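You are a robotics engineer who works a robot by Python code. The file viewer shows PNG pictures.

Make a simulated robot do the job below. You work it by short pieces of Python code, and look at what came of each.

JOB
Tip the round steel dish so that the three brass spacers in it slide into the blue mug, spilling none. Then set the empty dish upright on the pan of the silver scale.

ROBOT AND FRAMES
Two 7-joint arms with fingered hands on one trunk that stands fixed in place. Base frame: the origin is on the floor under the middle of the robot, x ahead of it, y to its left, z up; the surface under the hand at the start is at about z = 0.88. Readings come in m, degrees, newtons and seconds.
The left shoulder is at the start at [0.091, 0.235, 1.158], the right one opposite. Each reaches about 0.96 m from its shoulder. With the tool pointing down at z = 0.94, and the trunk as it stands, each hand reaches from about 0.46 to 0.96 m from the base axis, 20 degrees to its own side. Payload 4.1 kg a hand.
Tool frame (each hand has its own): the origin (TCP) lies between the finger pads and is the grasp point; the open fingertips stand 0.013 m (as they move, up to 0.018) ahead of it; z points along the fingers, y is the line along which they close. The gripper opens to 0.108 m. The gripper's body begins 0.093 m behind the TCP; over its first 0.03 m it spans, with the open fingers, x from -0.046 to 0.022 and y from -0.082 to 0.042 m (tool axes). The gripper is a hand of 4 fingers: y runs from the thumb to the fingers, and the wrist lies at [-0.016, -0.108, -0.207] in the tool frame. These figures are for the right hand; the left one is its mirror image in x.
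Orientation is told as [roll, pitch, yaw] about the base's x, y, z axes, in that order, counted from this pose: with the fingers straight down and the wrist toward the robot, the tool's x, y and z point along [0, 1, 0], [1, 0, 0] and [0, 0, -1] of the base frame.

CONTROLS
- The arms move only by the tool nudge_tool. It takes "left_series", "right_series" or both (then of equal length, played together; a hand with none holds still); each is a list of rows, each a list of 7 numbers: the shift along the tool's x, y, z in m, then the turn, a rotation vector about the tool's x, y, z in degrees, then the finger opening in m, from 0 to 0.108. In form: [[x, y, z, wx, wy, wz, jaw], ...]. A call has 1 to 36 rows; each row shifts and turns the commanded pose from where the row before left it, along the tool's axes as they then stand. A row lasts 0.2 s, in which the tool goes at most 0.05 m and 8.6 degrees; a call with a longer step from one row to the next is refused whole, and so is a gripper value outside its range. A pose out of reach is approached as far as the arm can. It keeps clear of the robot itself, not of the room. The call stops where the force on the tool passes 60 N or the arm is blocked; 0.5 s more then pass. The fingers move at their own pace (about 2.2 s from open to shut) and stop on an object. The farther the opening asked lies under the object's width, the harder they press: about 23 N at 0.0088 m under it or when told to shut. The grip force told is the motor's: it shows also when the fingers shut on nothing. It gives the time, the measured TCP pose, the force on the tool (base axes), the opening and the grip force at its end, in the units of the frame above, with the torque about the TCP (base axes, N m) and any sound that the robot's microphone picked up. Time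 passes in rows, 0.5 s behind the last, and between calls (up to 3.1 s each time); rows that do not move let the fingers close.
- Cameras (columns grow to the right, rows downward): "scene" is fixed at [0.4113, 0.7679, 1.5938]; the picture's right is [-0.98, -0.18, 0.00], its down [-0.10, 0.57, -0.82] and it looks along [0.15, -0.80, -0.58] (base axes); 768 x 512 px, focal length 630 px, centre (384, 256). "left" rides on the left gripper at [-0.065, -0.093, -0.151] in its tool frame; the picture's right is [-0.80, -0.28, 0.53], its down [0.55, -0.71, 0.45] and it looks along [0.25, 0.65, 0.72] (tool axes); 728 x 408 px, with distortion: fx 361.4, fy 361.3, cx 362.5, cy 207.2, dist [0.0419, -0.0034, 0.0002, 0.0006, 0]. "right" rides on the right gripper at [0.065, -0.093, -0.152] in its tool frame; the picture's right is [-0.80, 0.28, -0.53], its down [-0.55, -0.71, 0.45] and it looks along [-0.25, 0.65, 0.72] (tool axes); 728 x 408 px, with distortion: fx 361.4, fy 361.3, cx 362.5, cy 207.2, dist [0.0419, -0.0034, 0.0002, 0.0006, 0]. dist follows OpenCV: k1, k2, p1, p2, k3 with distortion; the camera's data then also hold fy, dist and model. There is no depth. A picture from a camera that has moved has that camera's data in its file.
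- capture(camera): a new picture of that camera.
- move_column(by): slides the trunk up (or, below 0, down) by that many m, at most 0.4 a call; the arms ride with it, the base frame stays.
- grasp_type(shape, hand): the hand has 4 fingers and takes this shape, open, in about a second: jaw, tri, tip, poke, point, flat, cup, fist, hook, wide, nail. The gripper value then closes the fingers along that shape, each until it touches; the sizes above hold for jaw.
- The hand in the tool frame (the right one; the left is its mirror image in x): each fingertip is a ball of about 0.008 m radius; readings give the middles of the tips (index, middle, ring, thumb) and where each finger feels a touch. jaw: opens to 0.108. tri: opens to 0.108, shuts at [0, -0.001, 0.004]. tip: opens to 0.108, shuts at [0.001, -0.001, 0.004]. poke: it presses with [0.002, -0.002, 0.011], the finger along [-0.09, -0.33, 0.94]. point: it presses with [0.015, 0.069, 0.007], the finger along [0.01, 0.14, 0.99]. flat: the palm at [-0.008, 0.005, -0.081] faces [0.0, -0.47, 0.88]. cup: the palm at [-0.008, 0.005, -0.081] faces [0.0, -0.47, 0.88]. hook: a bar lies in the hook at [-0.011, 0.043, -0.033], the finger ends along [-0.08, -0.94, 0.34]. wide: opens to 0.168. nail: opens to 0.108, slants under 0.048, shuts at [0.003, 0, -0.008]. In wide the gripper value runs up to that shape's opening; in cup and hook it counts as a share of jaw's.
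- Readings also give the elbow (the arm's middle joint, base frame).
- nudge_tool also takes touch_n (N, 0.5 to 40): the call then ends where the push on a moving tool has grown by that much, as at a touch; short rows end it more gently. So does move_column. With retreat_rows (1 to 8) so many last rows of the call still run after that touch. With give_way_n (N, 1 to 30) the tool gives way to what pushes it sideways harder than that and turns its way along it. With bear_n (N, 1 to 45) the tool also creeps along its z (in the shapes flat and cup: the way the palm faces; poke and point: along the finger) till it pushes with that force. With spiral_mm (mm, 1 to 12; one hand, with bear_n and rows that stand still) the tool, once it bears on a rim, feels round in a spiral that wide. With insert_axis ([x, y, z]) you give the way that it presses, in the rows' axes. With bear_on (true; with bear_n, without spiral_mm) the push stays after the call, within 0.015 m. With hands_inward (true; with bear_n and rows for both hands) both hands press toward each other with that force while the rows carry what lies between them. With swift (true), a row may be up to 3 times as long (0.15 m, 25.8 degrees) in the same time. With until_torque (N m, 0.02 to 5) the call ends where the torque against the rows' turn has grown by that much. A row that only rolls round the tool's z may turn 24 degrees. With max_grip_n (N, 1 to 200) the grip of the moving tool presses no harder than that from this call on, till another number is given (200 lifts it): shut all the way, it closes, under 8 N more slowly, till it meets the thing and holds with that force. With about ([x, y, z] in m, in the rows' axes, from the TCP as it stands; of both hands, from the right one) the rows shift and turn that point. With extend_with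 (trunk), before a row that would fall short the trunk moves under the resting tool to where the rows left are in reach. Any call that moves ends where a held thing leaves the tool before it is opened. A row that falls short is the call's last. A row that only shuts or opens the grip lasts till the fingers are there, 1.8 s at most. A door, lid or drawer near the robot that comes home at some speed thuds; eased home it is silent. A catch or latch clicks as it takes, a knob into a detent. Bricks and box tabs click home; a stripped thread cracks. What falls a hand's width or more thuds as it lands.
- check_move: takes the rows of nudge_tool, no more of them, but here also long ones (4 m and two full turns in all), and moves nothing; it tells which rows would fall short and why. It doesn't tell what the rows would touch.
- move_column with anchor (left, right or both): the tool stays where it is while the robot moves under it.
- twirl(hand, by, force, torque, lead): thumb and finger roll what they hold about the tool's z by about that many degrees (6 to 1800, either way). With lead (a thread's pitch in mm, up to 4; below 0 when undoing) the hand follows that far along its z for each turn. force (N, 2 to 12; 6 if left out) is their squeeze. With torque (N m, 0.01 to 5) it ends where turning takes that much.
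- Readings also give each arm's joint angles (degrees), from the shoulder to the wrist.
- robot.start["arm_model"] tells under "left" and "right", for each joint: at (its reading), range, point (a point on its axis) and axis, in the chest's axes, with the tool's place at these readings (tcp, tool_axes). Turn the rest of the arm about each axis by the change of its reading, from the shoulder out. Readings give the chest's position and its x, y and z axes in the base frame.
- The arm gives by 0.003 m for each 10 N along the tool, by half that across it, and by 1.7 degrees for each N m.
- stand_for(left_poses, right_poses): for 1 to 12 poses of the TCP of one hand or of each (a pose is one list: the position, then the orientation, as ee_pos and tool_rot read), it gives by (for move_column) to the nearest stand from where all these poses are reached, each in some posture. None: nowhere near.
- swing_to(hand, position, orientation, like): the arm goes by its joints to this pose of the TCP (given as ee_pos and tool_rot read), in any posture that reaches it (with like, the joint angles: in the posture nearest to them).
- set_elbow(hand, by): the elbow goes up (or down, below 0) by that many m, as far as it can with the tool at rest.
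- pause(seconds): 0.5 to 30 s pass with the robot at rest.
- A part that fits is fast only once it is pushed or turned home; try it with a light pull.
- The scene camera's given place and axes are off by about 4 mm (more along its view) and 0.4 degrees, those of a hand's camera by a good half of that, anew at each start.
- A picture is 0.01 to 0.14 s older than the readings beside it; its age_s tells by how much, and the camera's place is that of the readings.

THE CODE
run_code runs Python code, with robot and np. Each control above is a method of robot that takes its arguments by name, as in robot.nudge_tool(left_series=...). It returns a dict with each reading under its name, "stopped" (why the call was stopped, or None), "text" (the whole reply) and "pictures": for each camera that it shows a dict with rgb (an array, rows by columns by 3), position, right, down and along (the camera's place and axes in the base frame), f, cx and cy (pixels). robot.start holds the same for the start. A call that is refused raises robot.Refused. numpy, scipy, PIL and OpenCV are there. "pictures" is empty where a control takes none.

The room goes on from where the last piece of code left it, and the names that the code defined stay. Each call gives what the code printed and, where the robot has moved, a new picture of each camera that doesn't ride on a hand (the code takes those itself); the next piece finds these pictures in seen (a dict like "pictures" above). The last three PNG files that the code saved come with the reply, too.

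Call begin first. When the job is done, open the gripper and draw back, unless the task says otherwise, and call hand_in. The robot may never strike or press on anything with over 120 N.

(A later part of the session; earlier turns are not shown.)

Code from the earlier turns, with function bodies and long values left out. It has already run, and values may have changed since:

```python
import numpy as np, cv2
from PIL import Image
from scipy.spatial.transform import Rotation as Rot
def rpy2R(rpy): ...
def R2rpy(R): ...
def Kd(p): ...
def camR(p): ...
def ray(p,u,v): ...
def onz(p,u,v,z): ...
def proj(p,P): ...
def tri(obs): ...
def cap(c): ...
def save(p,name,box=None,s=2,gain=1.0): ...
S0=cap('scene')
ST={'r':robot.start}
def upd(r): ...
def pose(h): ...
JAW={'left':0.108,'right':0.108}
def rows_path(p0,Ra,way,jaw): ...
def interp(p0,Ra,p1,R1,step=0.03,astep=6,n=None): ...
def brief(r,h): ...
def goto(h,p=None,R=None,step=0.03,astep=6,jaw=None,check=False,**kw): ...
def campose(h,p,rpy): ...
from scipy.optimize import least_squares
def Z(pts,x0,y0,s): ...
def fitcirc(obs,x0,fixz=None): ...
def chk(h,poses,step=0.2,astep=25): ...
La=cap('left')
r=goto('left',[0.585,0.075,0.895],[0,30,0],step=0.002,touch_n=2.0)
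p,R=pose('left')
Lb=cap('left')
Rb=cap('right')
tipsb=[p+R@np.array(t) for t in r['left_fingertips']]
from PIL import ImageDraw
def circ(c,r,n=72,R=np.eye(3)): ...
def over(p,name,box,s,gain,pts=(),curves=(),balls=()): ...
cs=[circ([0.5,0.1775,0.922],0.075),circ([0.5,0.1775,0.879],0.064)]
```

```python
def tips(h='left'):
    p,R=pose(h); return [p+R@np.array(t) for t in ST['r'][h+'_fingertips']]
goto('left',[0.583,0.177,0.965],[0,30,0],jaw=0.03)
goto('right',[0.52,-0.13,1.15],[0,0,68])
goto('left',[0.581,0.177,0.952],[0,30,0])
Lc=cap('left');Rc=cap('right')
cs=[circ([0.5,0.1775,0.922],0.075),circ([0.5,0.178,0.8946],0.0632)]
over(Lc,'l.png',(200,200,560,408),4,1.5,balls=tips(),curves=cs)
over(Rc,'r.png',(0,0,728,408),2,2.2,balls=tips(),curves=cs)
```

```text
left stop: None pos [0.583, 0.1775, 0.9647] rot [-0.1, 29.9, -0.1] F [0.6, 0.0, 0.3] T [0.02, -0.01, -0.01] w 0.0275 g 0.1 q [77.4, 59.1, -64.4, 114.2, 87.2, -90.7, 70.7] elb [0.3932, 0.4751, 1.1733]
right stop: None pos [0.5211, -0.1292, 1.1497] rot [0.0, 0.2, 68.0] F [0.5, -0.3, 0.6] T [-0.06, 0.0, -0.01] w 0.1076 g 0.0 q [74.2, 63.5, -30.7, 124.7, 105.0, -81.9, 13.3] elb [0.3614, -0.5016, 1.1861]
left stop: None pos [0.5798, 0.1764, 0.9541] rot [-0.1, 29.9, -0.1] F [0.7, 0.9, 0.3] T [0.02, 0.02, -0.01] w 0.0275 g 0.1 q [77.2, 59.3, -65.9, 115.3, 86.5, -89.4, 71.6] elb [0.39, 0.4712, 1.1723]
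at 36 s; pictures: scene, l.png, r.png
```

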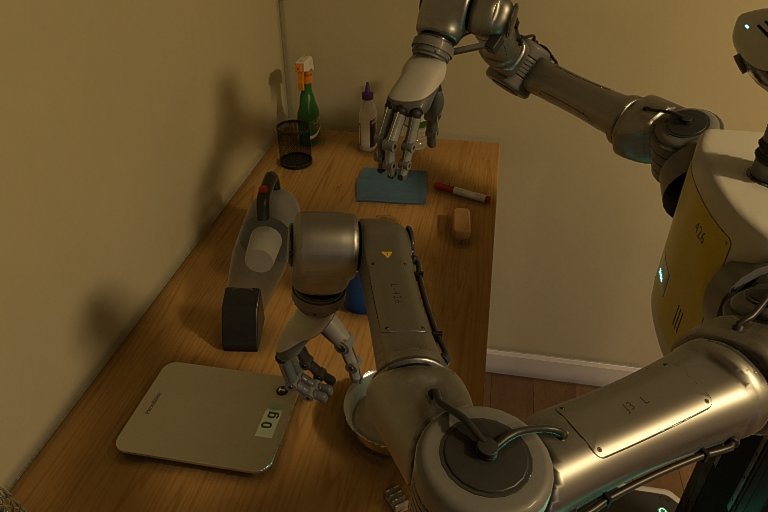

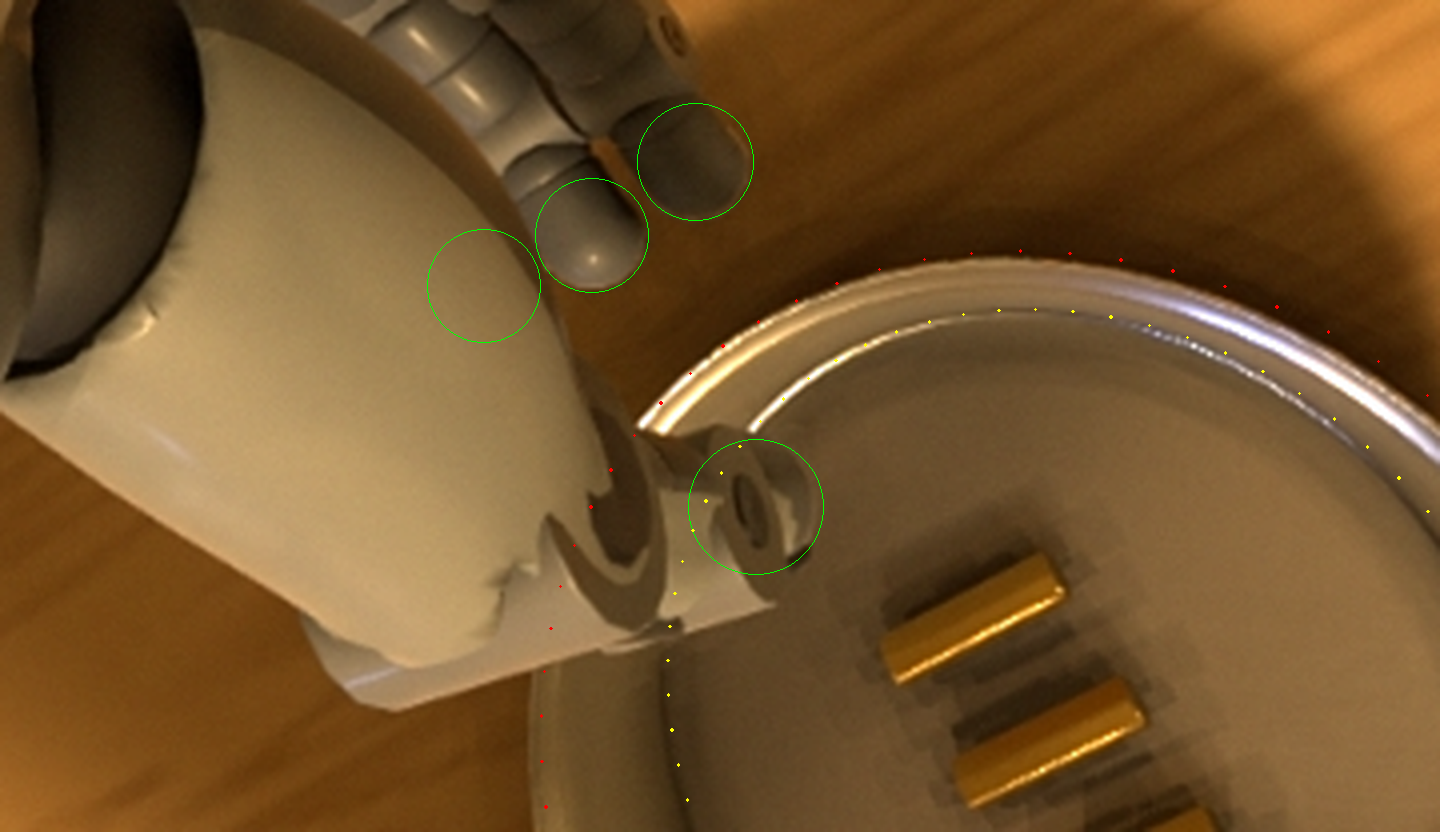

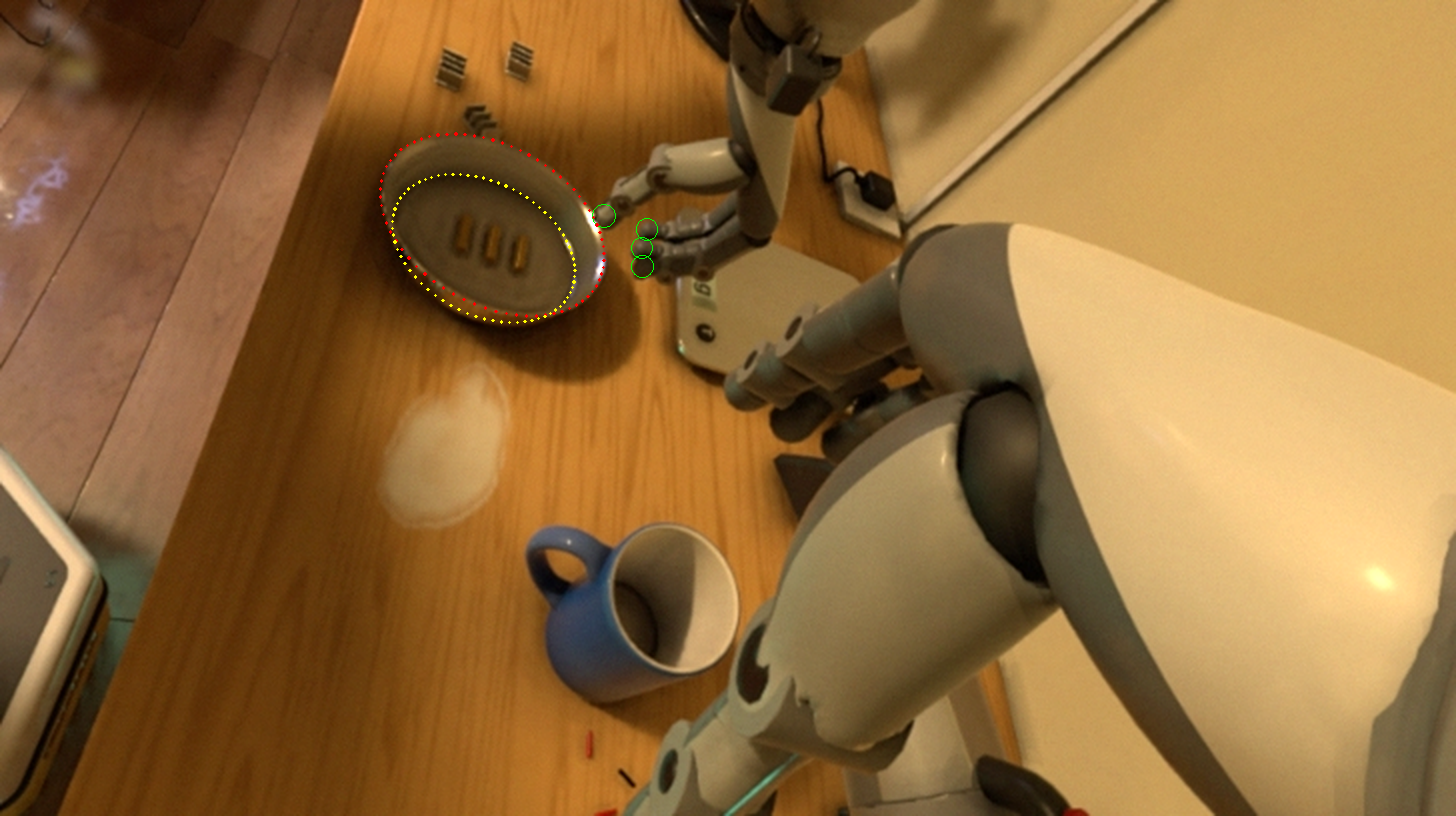

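```python
goto('left',[0.577,0.179,0.930],[0,30,0],step=0.006,jaw=0.023,touch_n=3)
r=goto('left',[0.569,0.179,0.906],[0,30,0],step=0.004,touch_n=3)
r=upd(robot.pause(seconds=1.0)); brief(r,'left'); print(r.get('left_touch'),tips())
F0=np.array(r['left_contact_force']);T0=np.array(r['left_ft_torque'])
Ld=cap('left');Rd=cap('right')
cs=[circ([0.5,0.179,0.922],0.075),circ([0.5,0.179,0.8946],0.0632)]
over(Ld,'l.png',(200,200,560,408),4,1.5,balls=tips(),curves=cs)
over(Rd,'r.png',(170,40,400,190),5,2.2,balls=tips(),curves=cs)
```

```text
left stop: None pos [0.5781, 0.178, 0.9295] rot [-0.1, 29.9, -0.1] F [-0.2, 0.5, 0.7] T [-0.03, -0.01, 0.02] w 0.0239 g 0.1 q [74.9, 59.1, -66.9, 116.0, 83.8, -87.8, 72.0] elb [0.3865, 0.4776, 1.1565]
left stop: None pos [0.566, 0.1777, 0.9064] rot [0.0, 30.3, -0.1] F [0.1, -0.3, -0.7] T [0.02, -0.02, -0.01] w 0.0239 g 0.2 q [72.6, 59.2, -67.9, 117.7, 81.6, -86.5, 73.1] elb [0.3828, 0.484, 1.1469]
left stop: None pos [0.566, 0.1776, 0.9064] rot [0.0, 30.3, -0.1] F [0.1, 0.6, 0.5] T [0.0, -0.01, -0.02] w 0.0239 g 0.0 q [72.6, 59.2, -67.9, 117.7, 81.6, -86.5, 73.1] elb [0.3861, 0.4813, 1.1466]
None [array([0.5804, 0.1694, 0.8934]), array([0.5805, 0.1876, 0.8934]), array([0.5834, 0.2048, 0.8951]), array([0.5467, 0.1783, 0.9141])]
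at 40 s; pictures: scene, l.png, r.png
```

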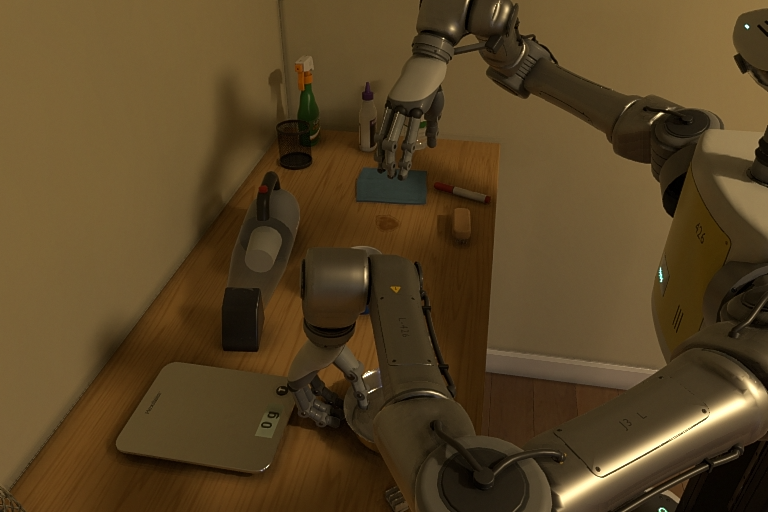

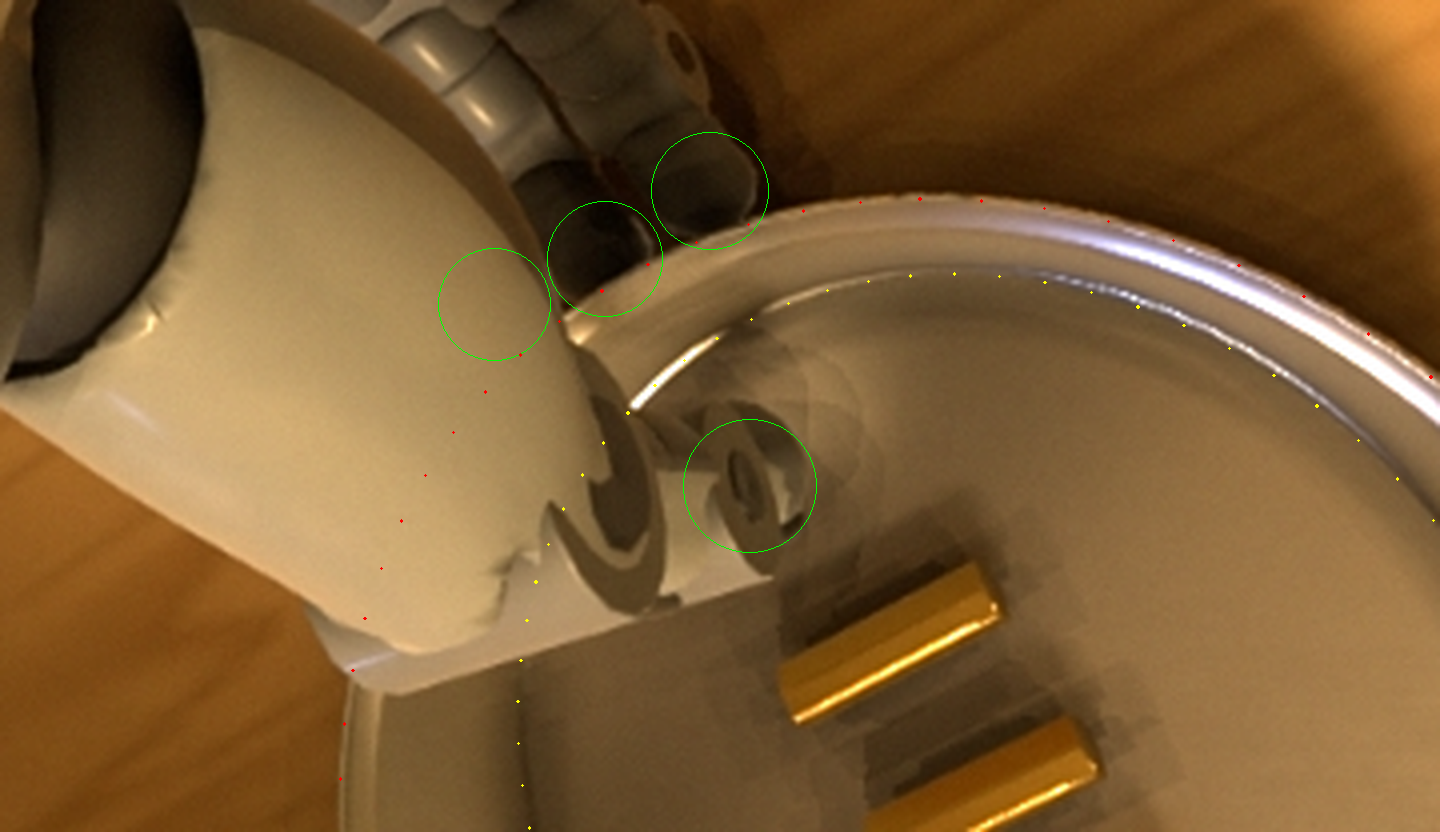

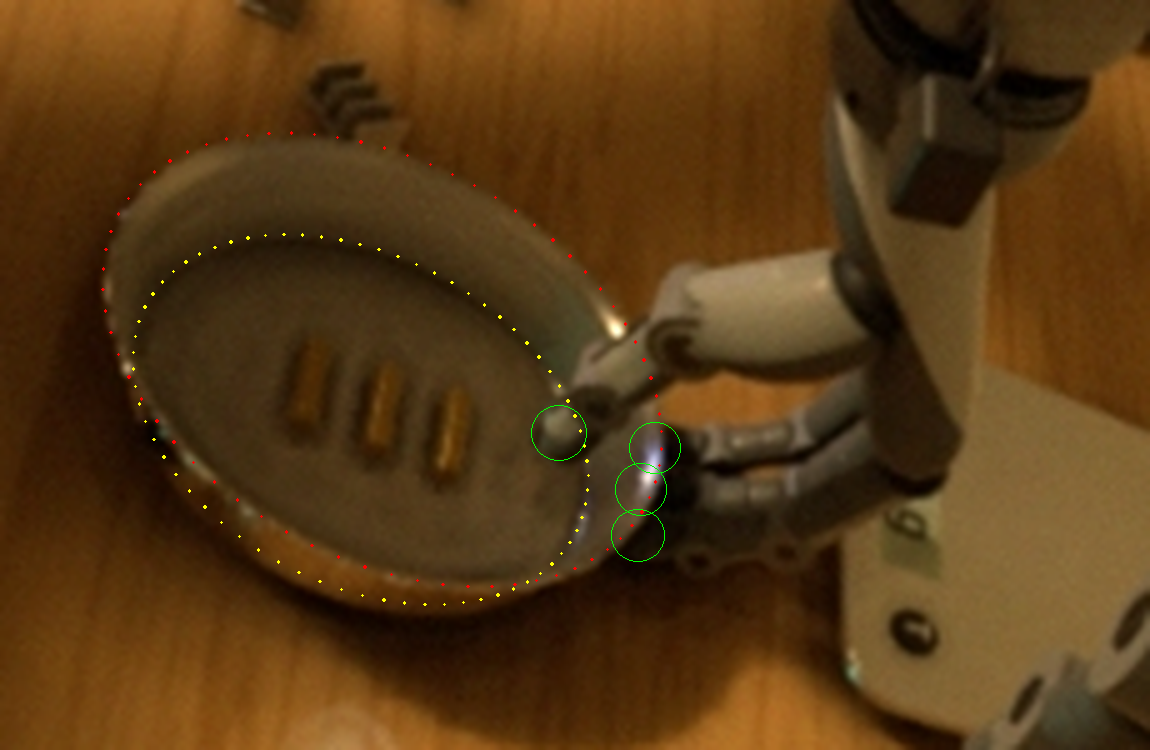

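```python
goto('left',[0.569,0.178,0.9055],[0,30,0],step=0.002)
for w in [0.014,0.008,0.004,0.0]:
    r=upd(robot.nudge_tool(left_series=[[0,0,0,0,0,0,w]]*2)); JAW['left']=w; brief(r,'left'); print('  ',r.get('left_touch'),r['left_fingertips'])
r=upd(robot.pause(seconds=1.0)); brief(r,'left'); print(r.get('left_touch'),tips())
Le=cap('left');Re=cap('right')
over(Le,'l.png',(200,200,560,408),4,1.5,balls=tips(),curves=cs)
over(Re,'r.png',(170,40,400,190),5,2.2,balls=tips(),curves=cs)
```

```text
left stop: None pos [0.5701, 0.1785, 0.9063] rot [0.1, 29.9, 0.0] F [-0.2, 0.5, 0.4] T [-0.03, 0.0, 0.0] w 0.0239 g 0.0 q [72.5, 59.1, -68.0, 117.4, 81.1, -86.3, 72.9] elb [0.3843, 0.4823, 1.1436]
left stop: None pos [0.5702, 0.1782, 0.9062] rot [0.1, 29.9, 0.0] F [0.1, -0.3, -0.5] T [0.03, 0.02, -0.01] w 0.0149 g 0.1 q [72.5, 59.0, -68.0, 117.4, 81.1, -86.3, 72.9] elb [0.3843, 0.4823, 1.1436]
   None [[-0.0092, 0.0153, 0.0042], [0.0095, 0.0157, 0.004], [0.0266, 0.0147, 0.0002], [-0.0001, -0.0159, 0.003]]
left stop: None pos [0.5704, 0.1782, 0.9065] rot [0.1, 29.9, 0.0] F [0.0, 0.5, 1.7] T [0.0, -0.01, -0.05] w 0.0087 g 2.5 q [72.5, 59.0, -68.0, 117.3, 81.1, -86.3, 72.9] elb [0.3843, 0.4823, 1.1436]
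   [None, [0.0098, 0.0028, 0.0049], None, [-0.0006, -0.0011, 0.0008]] [[-0.0078, 0.0098, 0.0026], [0.01, 0.0105, 0.0039], [0.0271, 0.0074, 0.0], [-0.0015, -0.0088, 0.0012]]
left stop: None pos [0.57, 0.1784, 0.9062] rot [0.1, 29.9, 0.0] F [-0.2, 0.3, -0.9] T [0.0, -0.02, 0.01] w 0.0055 g 7.3 q [72.5, 59.1, -68.0, 117.4, 81.1, -86.3, 72.9] elb [0.3843, 0.4823, 1.1436]
   [[-0.0084, 0.0026, 0.0041], [0.009, 0.0026, 0.0041], None, [-0.0019, -0.0011, 0.0007]] [[-0.0085, 0.0095, 0.0038], [0.0088, 0.0087, 0.004], [0.0274, 0.0063, -0.0001], [-0.0006, -0.0068, 0.0017]]
left stop: None pos [0.5698, 0.1785, 0.9062] rot [0.1, 29.8, 0.0] F [-1.3, 0.2, 0.9] T [-0.02, -0.07, -0.02] w 0.0037 g 23.2 q [72.5, 59.1, -68.0, 117.5, 81.0, -86.3, 73.0] elb [0.3843, 0.4823, 1.1436]
   [[-0.01, 0.0028, 0.0044], [0.0091, 0.0043, 0.0048], None, [-0.0023, -0.0007, 0.0012]] [[-0.0088, 0.0087, 0.0033], [0.0088, 0.0087, 0.004], [0.0265, 0.0049, 0.0002], [-0.0018, -0.0058, 0.0023]]
left stop: None pos [0.5698, 0.1784, 0.9063] rot [0.1, 29.8, 0.0] F [-2.0, 0.2, 1.1] T [0.0, -0.07, -0.01] w 0.0033 g 22.9 q [72.5, 59.1, -68.0, 117.5, 81.0, -86.3, 73.0] elb [0.3843, 0.4823, 1.1436]
[[-0.0086, 0.0027, 0.0038], [0.009, 0.0034, 0.0051], None, [-0.0019, -0.0004, 0.0008]] [array([0.5757, 0.1696, 0.8991]), array([0.5754, 0.1872, 0.8985]), array([0.574 , 0.2049, 0.9037]), array([0.5636, 0.1766, 0.9072])]
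at 47 s; pictures: scene, l.png, r.png
```

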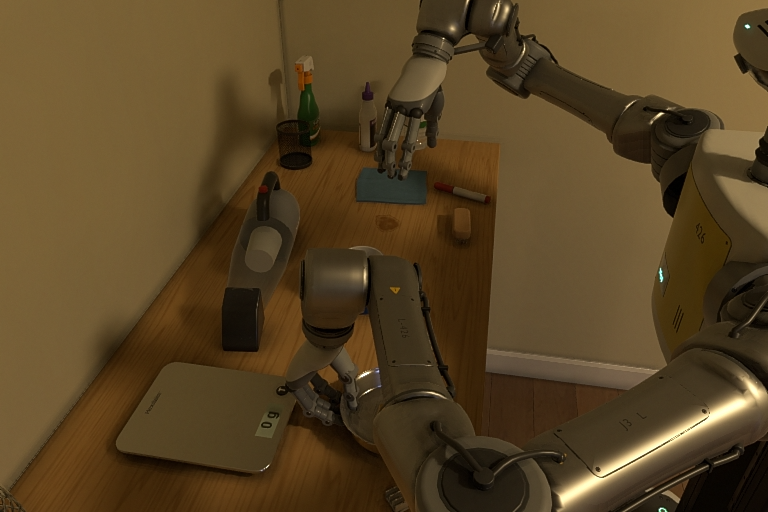

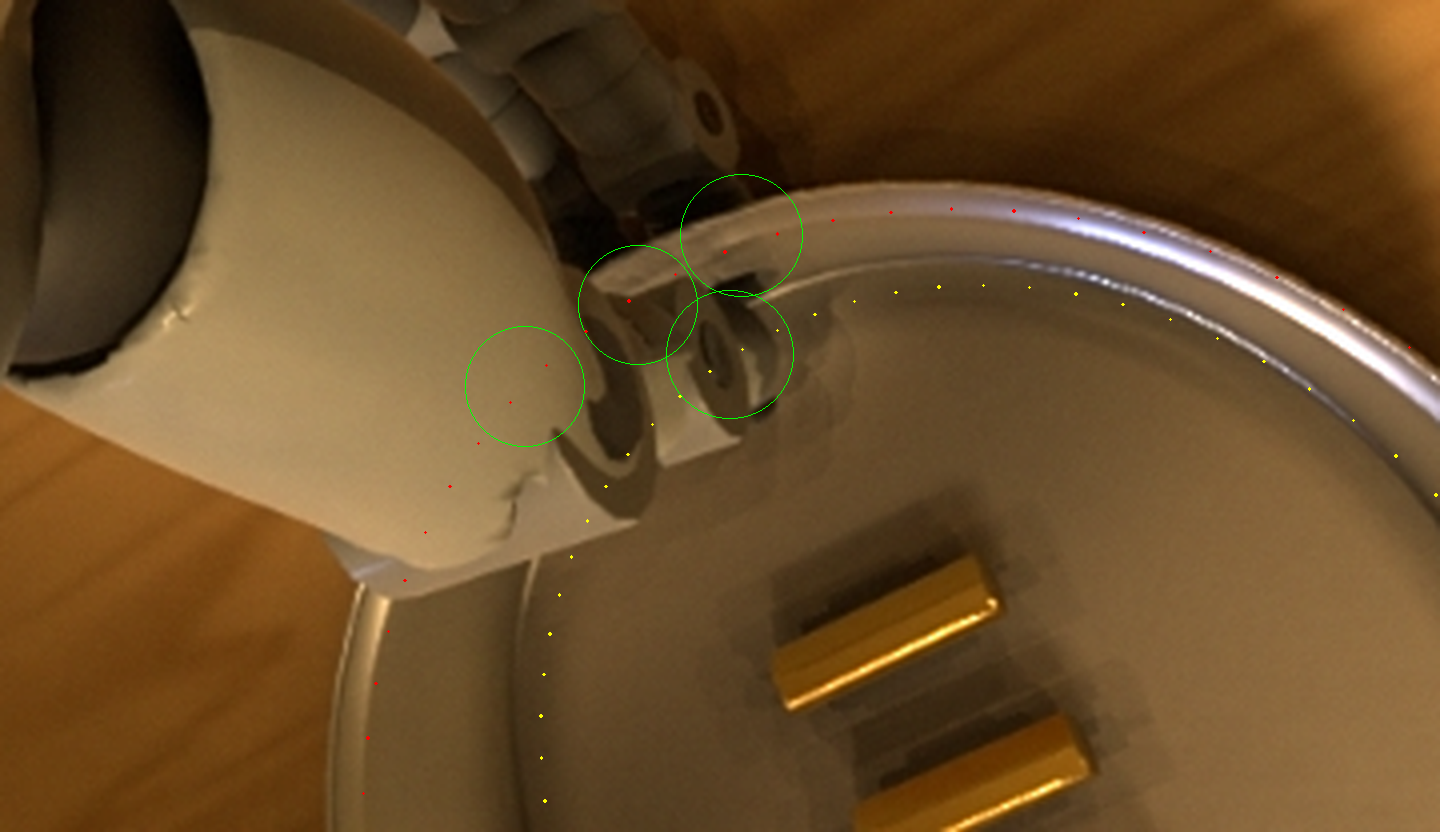

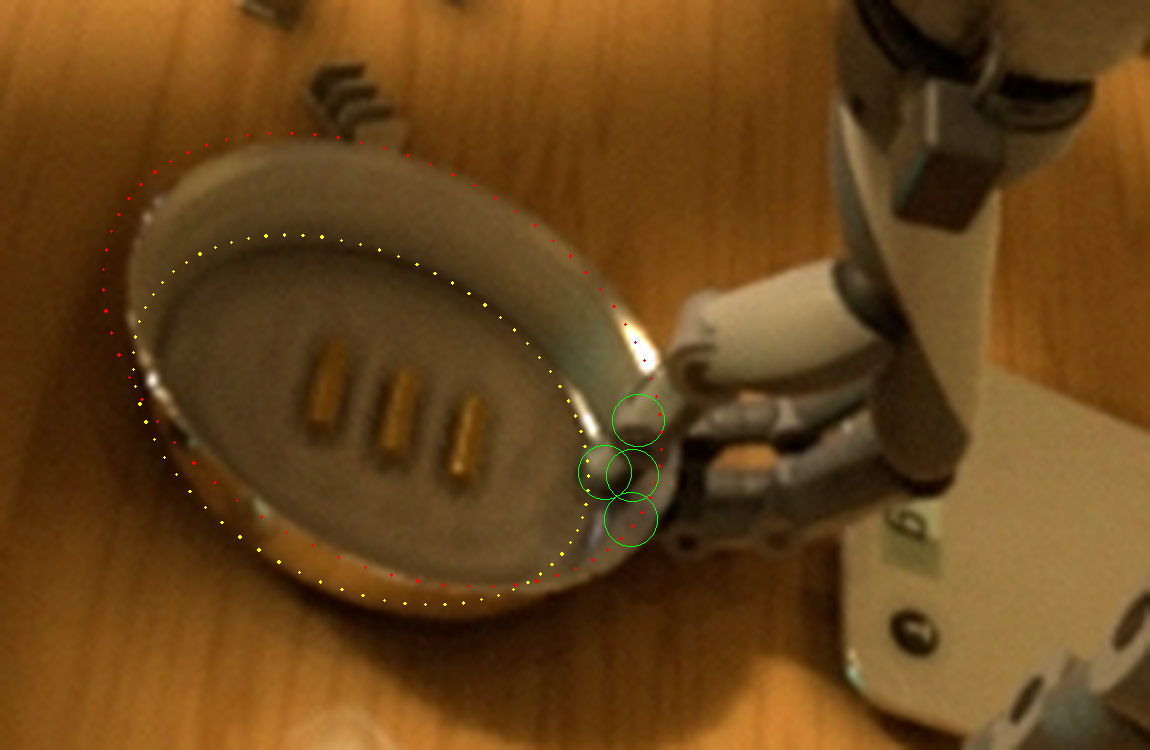

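```python
p,R=pose('left')
r=goto('left',p+[0,0,0.02],R,step=0.003)
r=upd(robot.pause(seconds=1.5)); brief(r,'left'); print(r.get('left_touch'),r['left_fingertips'])
Lf=cap('left');Rf=cap('right')
cs2=[c+[0.004,0,0.02] for c in cs]
over(Lf,'l.png',(200,200,620,408),3.5,1.5,balls=tips(),curves=cs2)
over(Rf,'r.png',(170,40,400,190),5,2.2,balls=tips(),curves=cs2)
```

```text
left stop: None pos [0.5716, 0.178, 0.9252] rot [0.0, 30.2, -0.2] F [0.4, -0.4, -2.1] T [0.0, -0.12, 0.01] w 0.0033 g 22.8 q [74.1, 59.5, -66.7, 117.3, 83.5, -87.7, 72.7] elb [0.3849, 0.4798, 1.1534]
left stop: None pos [0.5716, 0.178, 0.9251] rot [0.1, 30.2, -0.2] F [0.7, 0.5, -2.2] T [0.01, -0.12, 0.01] w 0.0033 g 22.7 q [74.1, 59.5, -66.7, 117.3, 83.5, -87.7, 72.7] elb [0.3849, 0.4798, 1.1534]
[[-0.0083, 0.0029, 0.0033], [0.0096, 0.0036, 0.006], None, [-0.0019, -0.0014, -0.0004]] [[-0.0086, 0.0071, 0.0039], [0.0101, 0.0084, 0.0036], [0.0265, 0.0049, 0.0002], [-0.0009, -0.0063, 0.0015]]
at 50 s; pictures: scene, l.png, r.png
```

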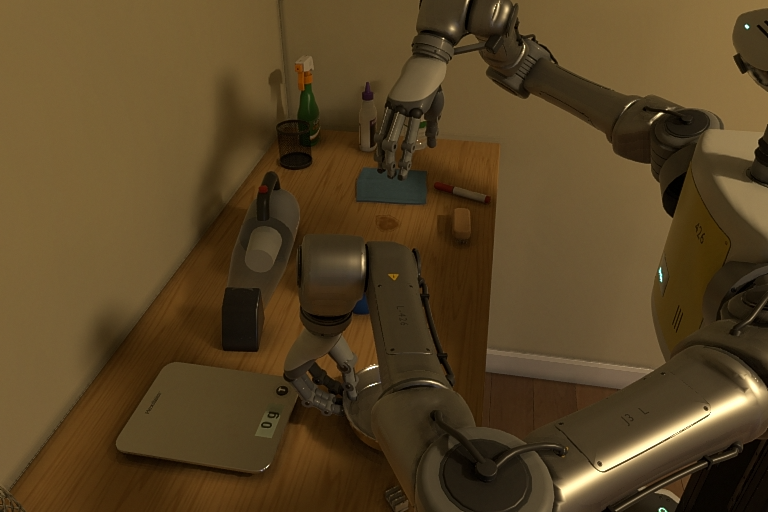

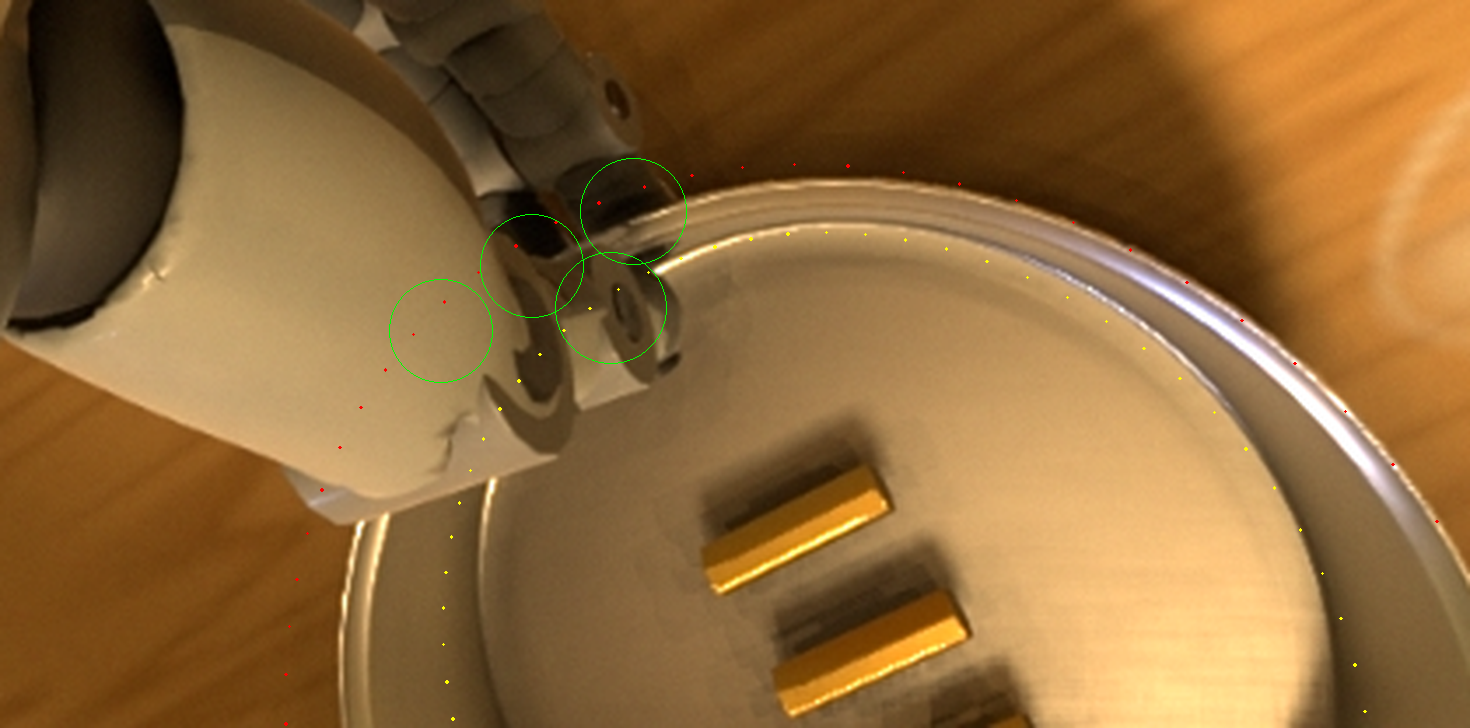

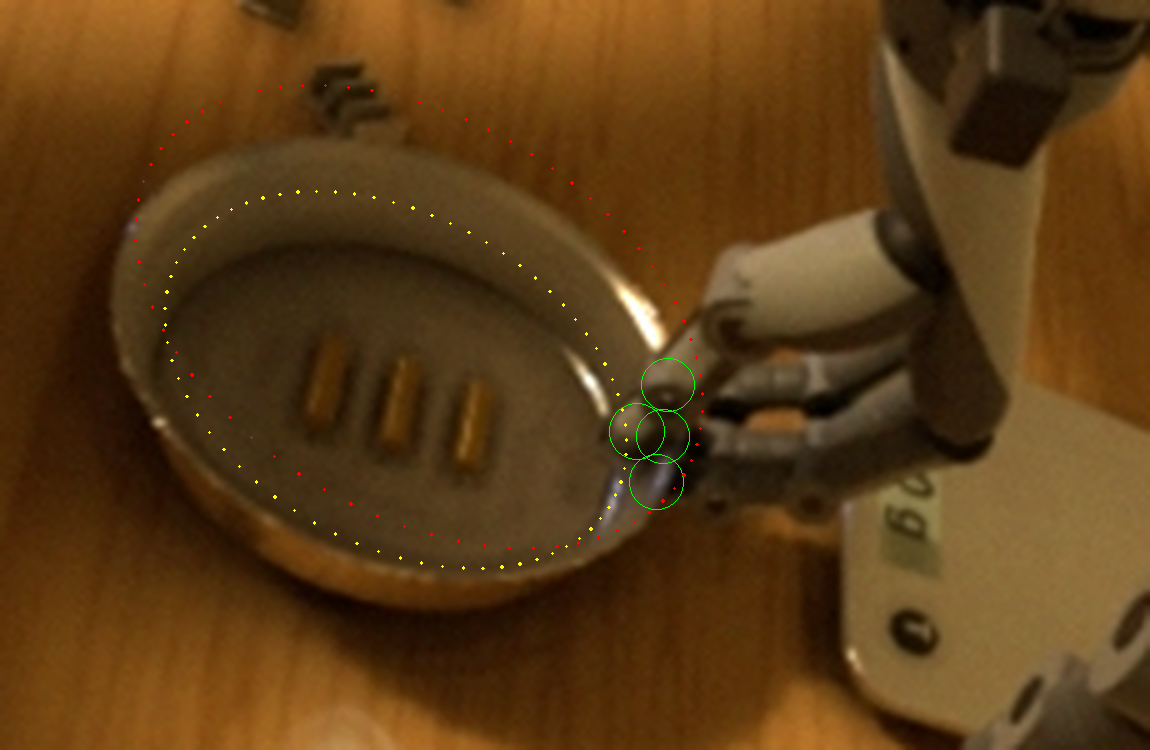

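```python
def fitdish(obs,c0,n0):
    # obs: (pic, kind, pts); dish frame origin = rim centre
    G={'rim':(0.0,0.0748),'floor':(-0.0275,0.0632)}
    def res(x):
        n=np.array([x[3],x[4],0.]); Rn=Rot.from_rotvec(n).as_matrix()@n0; out=[]
        for p,k,pts in obs:
            C=circ(x[:3]+Rn[:,2]*G[k][0],G[k][1],721,Rn); q=proj(p,C)
            for u,v in pts:
                d=np.hypot(q[:,0]-u,q[:,1]-v); i=np.argmin(d[:-1]); t=q[i+1]-q[i]; t/=np.linalg.norm(t)
                out.append(t[0]*(v-q[i,1])-t[1]*(u-q[i,0]))
        return np.array(out)
    s=least_squares(res,[*c0,0,0],diff_step=None,x_scale=[1,1,1,10,10])
    Rn=Rot.from_rotvec([s.x[3],s.x[4],0]).as_matrix()@n0
    return s.x[:3],Rn,np.std(s.fun)
def dishcurves(c,Rn): return [circ(c,0.0748,72,Rn),circ(c-Rn[:,2]*0.0275,0.0632,72,Rn)]
oL=[(Lf,'rim',Z([(340,700),(338,620),(355,525),(640,218),(740,188),(850,178),(1000,198),(1150,262),(1300,368),(1400,475),(1465,565)],200,200,3.5)),
    (Lf,'floor',Z([(500,720),(480,600),(492,485),(660,268),(750,235),(850,223),(1000,255),(1150,330),(1260,450),(1320,600),(1332,700)],200,200,3.5))]
oR=[(Rf,'rim',Z([(110,300),(135,210),(220,155),(340,137),(480,175),(610,262),(610,530),(520,574),(420,575),(280,525),(160,425),(122,355)],170,40,5)),
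    (Rf,'floor',Z([(160,340),(215,270),(330,242),(470,280),(570,350),(610,410)],170,40,5))]
for o in [oL,oR,oL+oR]:
    c,Rn,e=fitdish(o,[0.505,0.178,0.93],np.eye(3)); print(c,Rn[:,2],np.degrees(np.arccos(Rn[2,2])),e)
p,R=pose('left')
r=goto('left',p+[0,0,0.015],R,step=0.003)
r=upd(robot.pause(seconds=1.5)); brief(r,'left'); print(r.get('left_touch'),r['left_fingertips'])
Lg=cap('left');Rg=cap('right')
dp=pose('left')[0]-p
cs2=dishcurves(c+dp,Rn)
over(Lg,'l.png',(200,200,620,408),3.5,1.5,balls=tips(),curves=cs2)
over(Rg,'r.png',(170,40,400,190),5,2.2,balls=tips(),curves=cs2)
```

```text
[0.5009 0.1778 0.9266] [-0.115  -0.0093  0.9933] 6.624585147734131 0.8265734241139516
[0.5019 0.1805 0.9237] [-0.122  -0.0076  0.9925] 7.018662030185936 0.5950416234225032
[0.501  0.1779 0.9265] [-0.1201 -0.0023  0.9928] 6.900852178732763 0.7731632494808517
left stop: None pos [0.5703, 0.1795, 0.9399] rot [0.1, 29.9, 0.0] F [0.8, 0.2, -3.3] T [-0.04, -0.24, 0.0] w 0.003 g 23.0 q [75.3, 60.0, -65.8, 117.5, 85.0, -88.7, 72.7] elb [0.3827, 0.4832, 1.1613]
left stop: None pos [0.5703, 0.1794, 0.9398] rot [0.1, 29.9, 0.0] F [0.2, 1.0, -3.2] T [0.01, -0.19, -0.02] w 0.0031 g 23.1 q [75.3, 59.9, -65.8, 117.5, 85.0, -88.7, 72.7] elb [0.3827, 0.4832, 1.1613]
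[[-0.0078, 0.0034, 0.0044], [0.0075, 0.0044, 0.0088], None, [-0.0026, -0.0019, -0.002]] [[-0.0086, 0.0071, 0.0039], [0.0101, 0.0084, 0.0036], [0.0265, 0.0049, 0.0002], [-0.0014, -0.0072, 0.0015]]
at 54 s; pictures: scene, l.png, r.png
```

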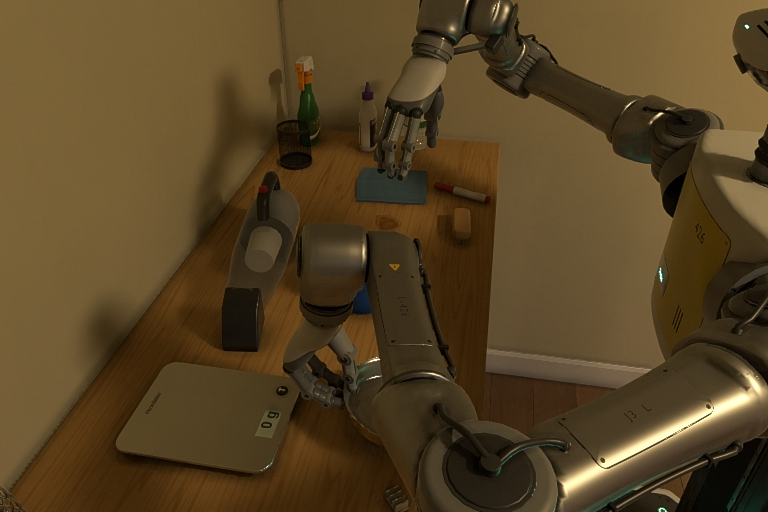

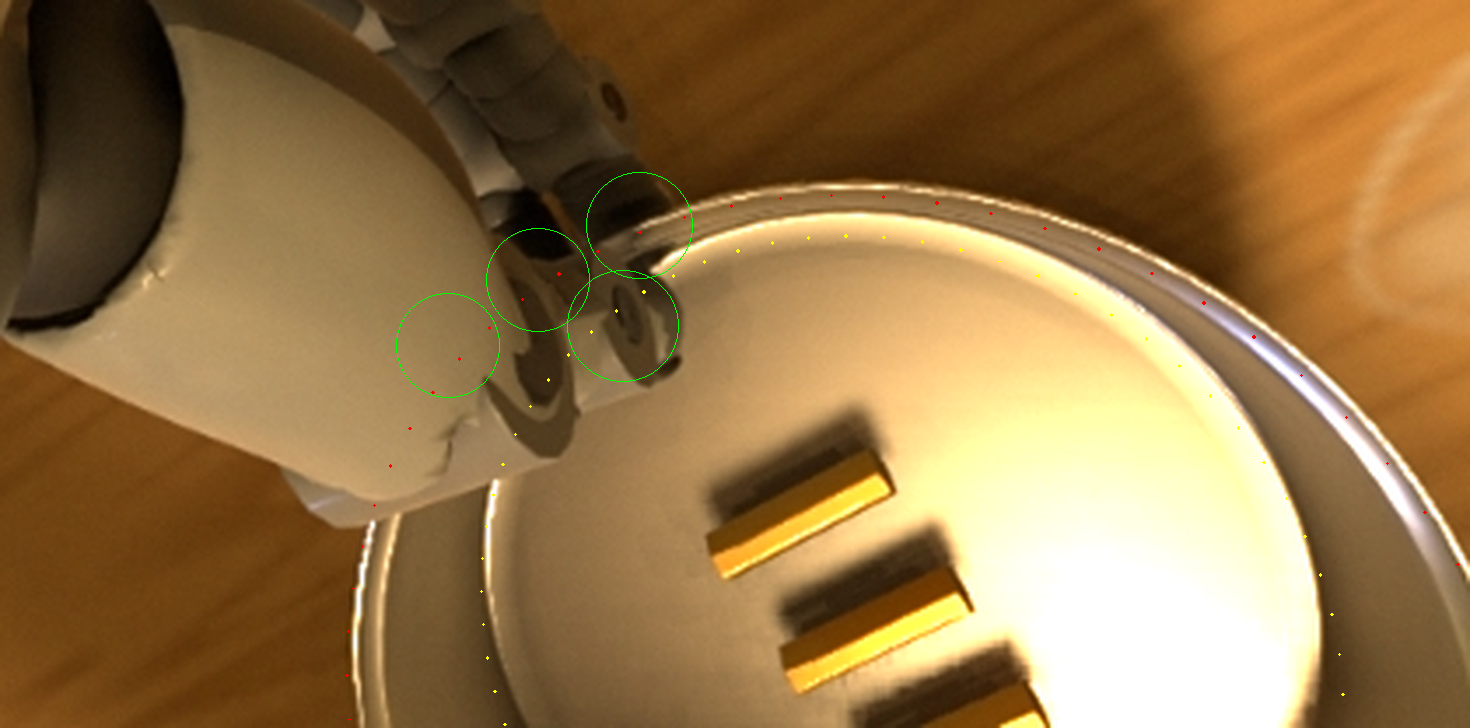

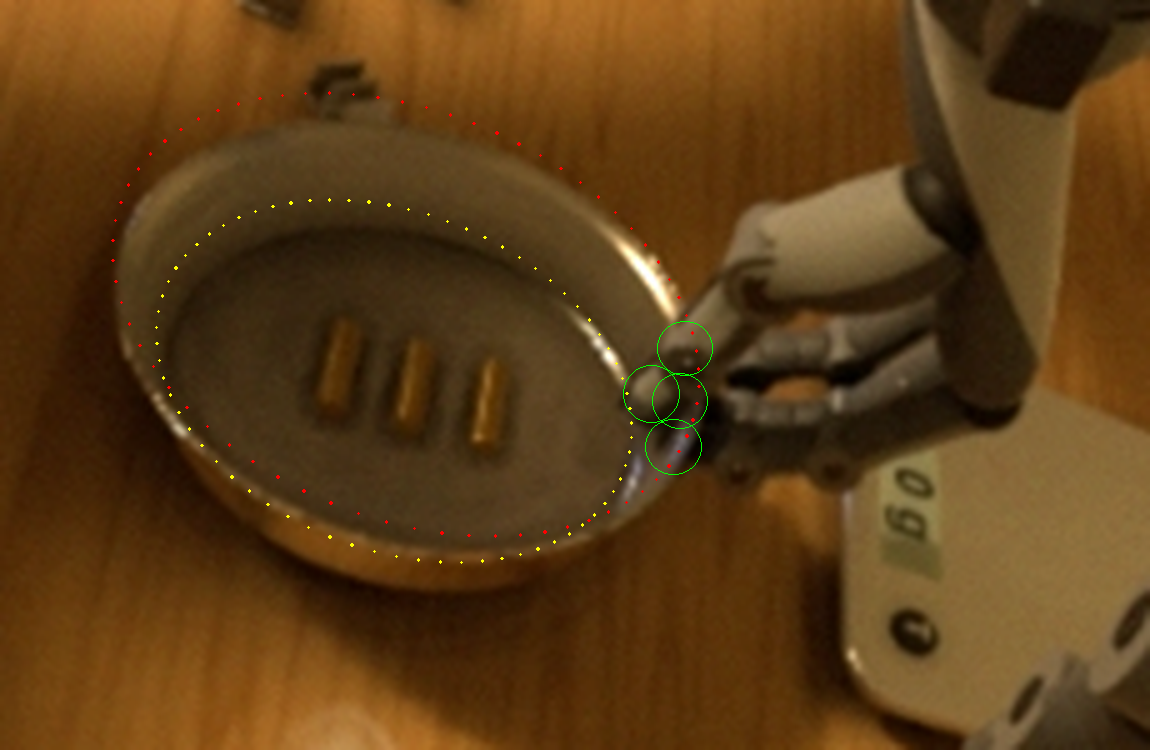

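```python
p,R=pose('left')
r=goto('left',p+[0,0,0.012],R,step=0.003)
r=upd(robot.pause(seconds=1.5)); brief(r,'left'); print(r.get('left_touch'),r['left_fingertips'])
Lh=cap('left')
r=upd(robot.pause(seconds=8)); brief(r,'left'); print(r.get('left_touch'),r['left_fingertips'])
Li=cap('left');Ri=cap('right')
def edges(p): 
    g=cv2.cvtColor(p['rgb'],cv2.COLOR_RGB2GRAY); return g
a=np.dstack([edges(Lg),edges(Lh),edges(Li)])
save(a,'d.png',(200,200,660,408),3.2,1.2)
save(Li,'l.png',(200,200,660,408),3.2,1.2)
save(Ri,'r.png',(170,20,400,190),5,2.2)
```

```text
left stop: None pos [0.5701, 0.178, 0.9521] rot [0.0, 30.0, -0.2] F [-0.3, -0.3, -3.3] T [-0.01, -0.22, -0.01] w 0.0033 g 23.1 q [76.3, 60.2, -65.0, 117.3, 86.4, -89.7, 72.5] elb [0.3853, 0.4814, 1.1687]
left stop: None pos [0.5701, 0.178, 0.9519] rot [0.0, 29.9, -0.1] F [-0.6, -0.5, -2.4] T [0.0, -0.2, -0.01] w 0.0033 g 23.2 q [76.3, 60.2, -65.0, 117.3, 86.4, -89.7, 72.5] elb [0.3853, 0.4814, 1.1687]
[[-0.0081, 0.0029, 0.0047], [0.0073, 0.0053, 0.0089], None, [-0.002, -0.0024, -0.0013]] [[-0.0086, 0.0071, 0.0039], [0.0101, 0.0084, 0.0036], [0.0265, 0.0049, 0.0002], [-0.0014, -0.0072, 0.0015]]
left stop: None pos [0.5701, 0.178, 0.9519] rot [0.0, 29.9, -0.1] F [-0.9, -0.7, -3.3] T [-0.04, -0.19, 0.0] w 0.0035 g 22.7 q [76.3, 60.2, -65.0, 117.3, 86.4, -89.7, 72.5] elb [0.3853, 0.4814, 1.1687]
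[[-0.0084, 0.003, 0.0055], [0.0069, 0.0053, 0.0089], None, [-0.003, -0.0033, -0.0021]] [[-0.0086, 0.0071, 0.0039], [0.0092, 0.0088, 0.0042], [0.0265, 0.0049, 0.0002], [-0.0014, -0.0072, 0.0015]]
at 65 s; pictures: scene, d.png, l.png, r.png
```

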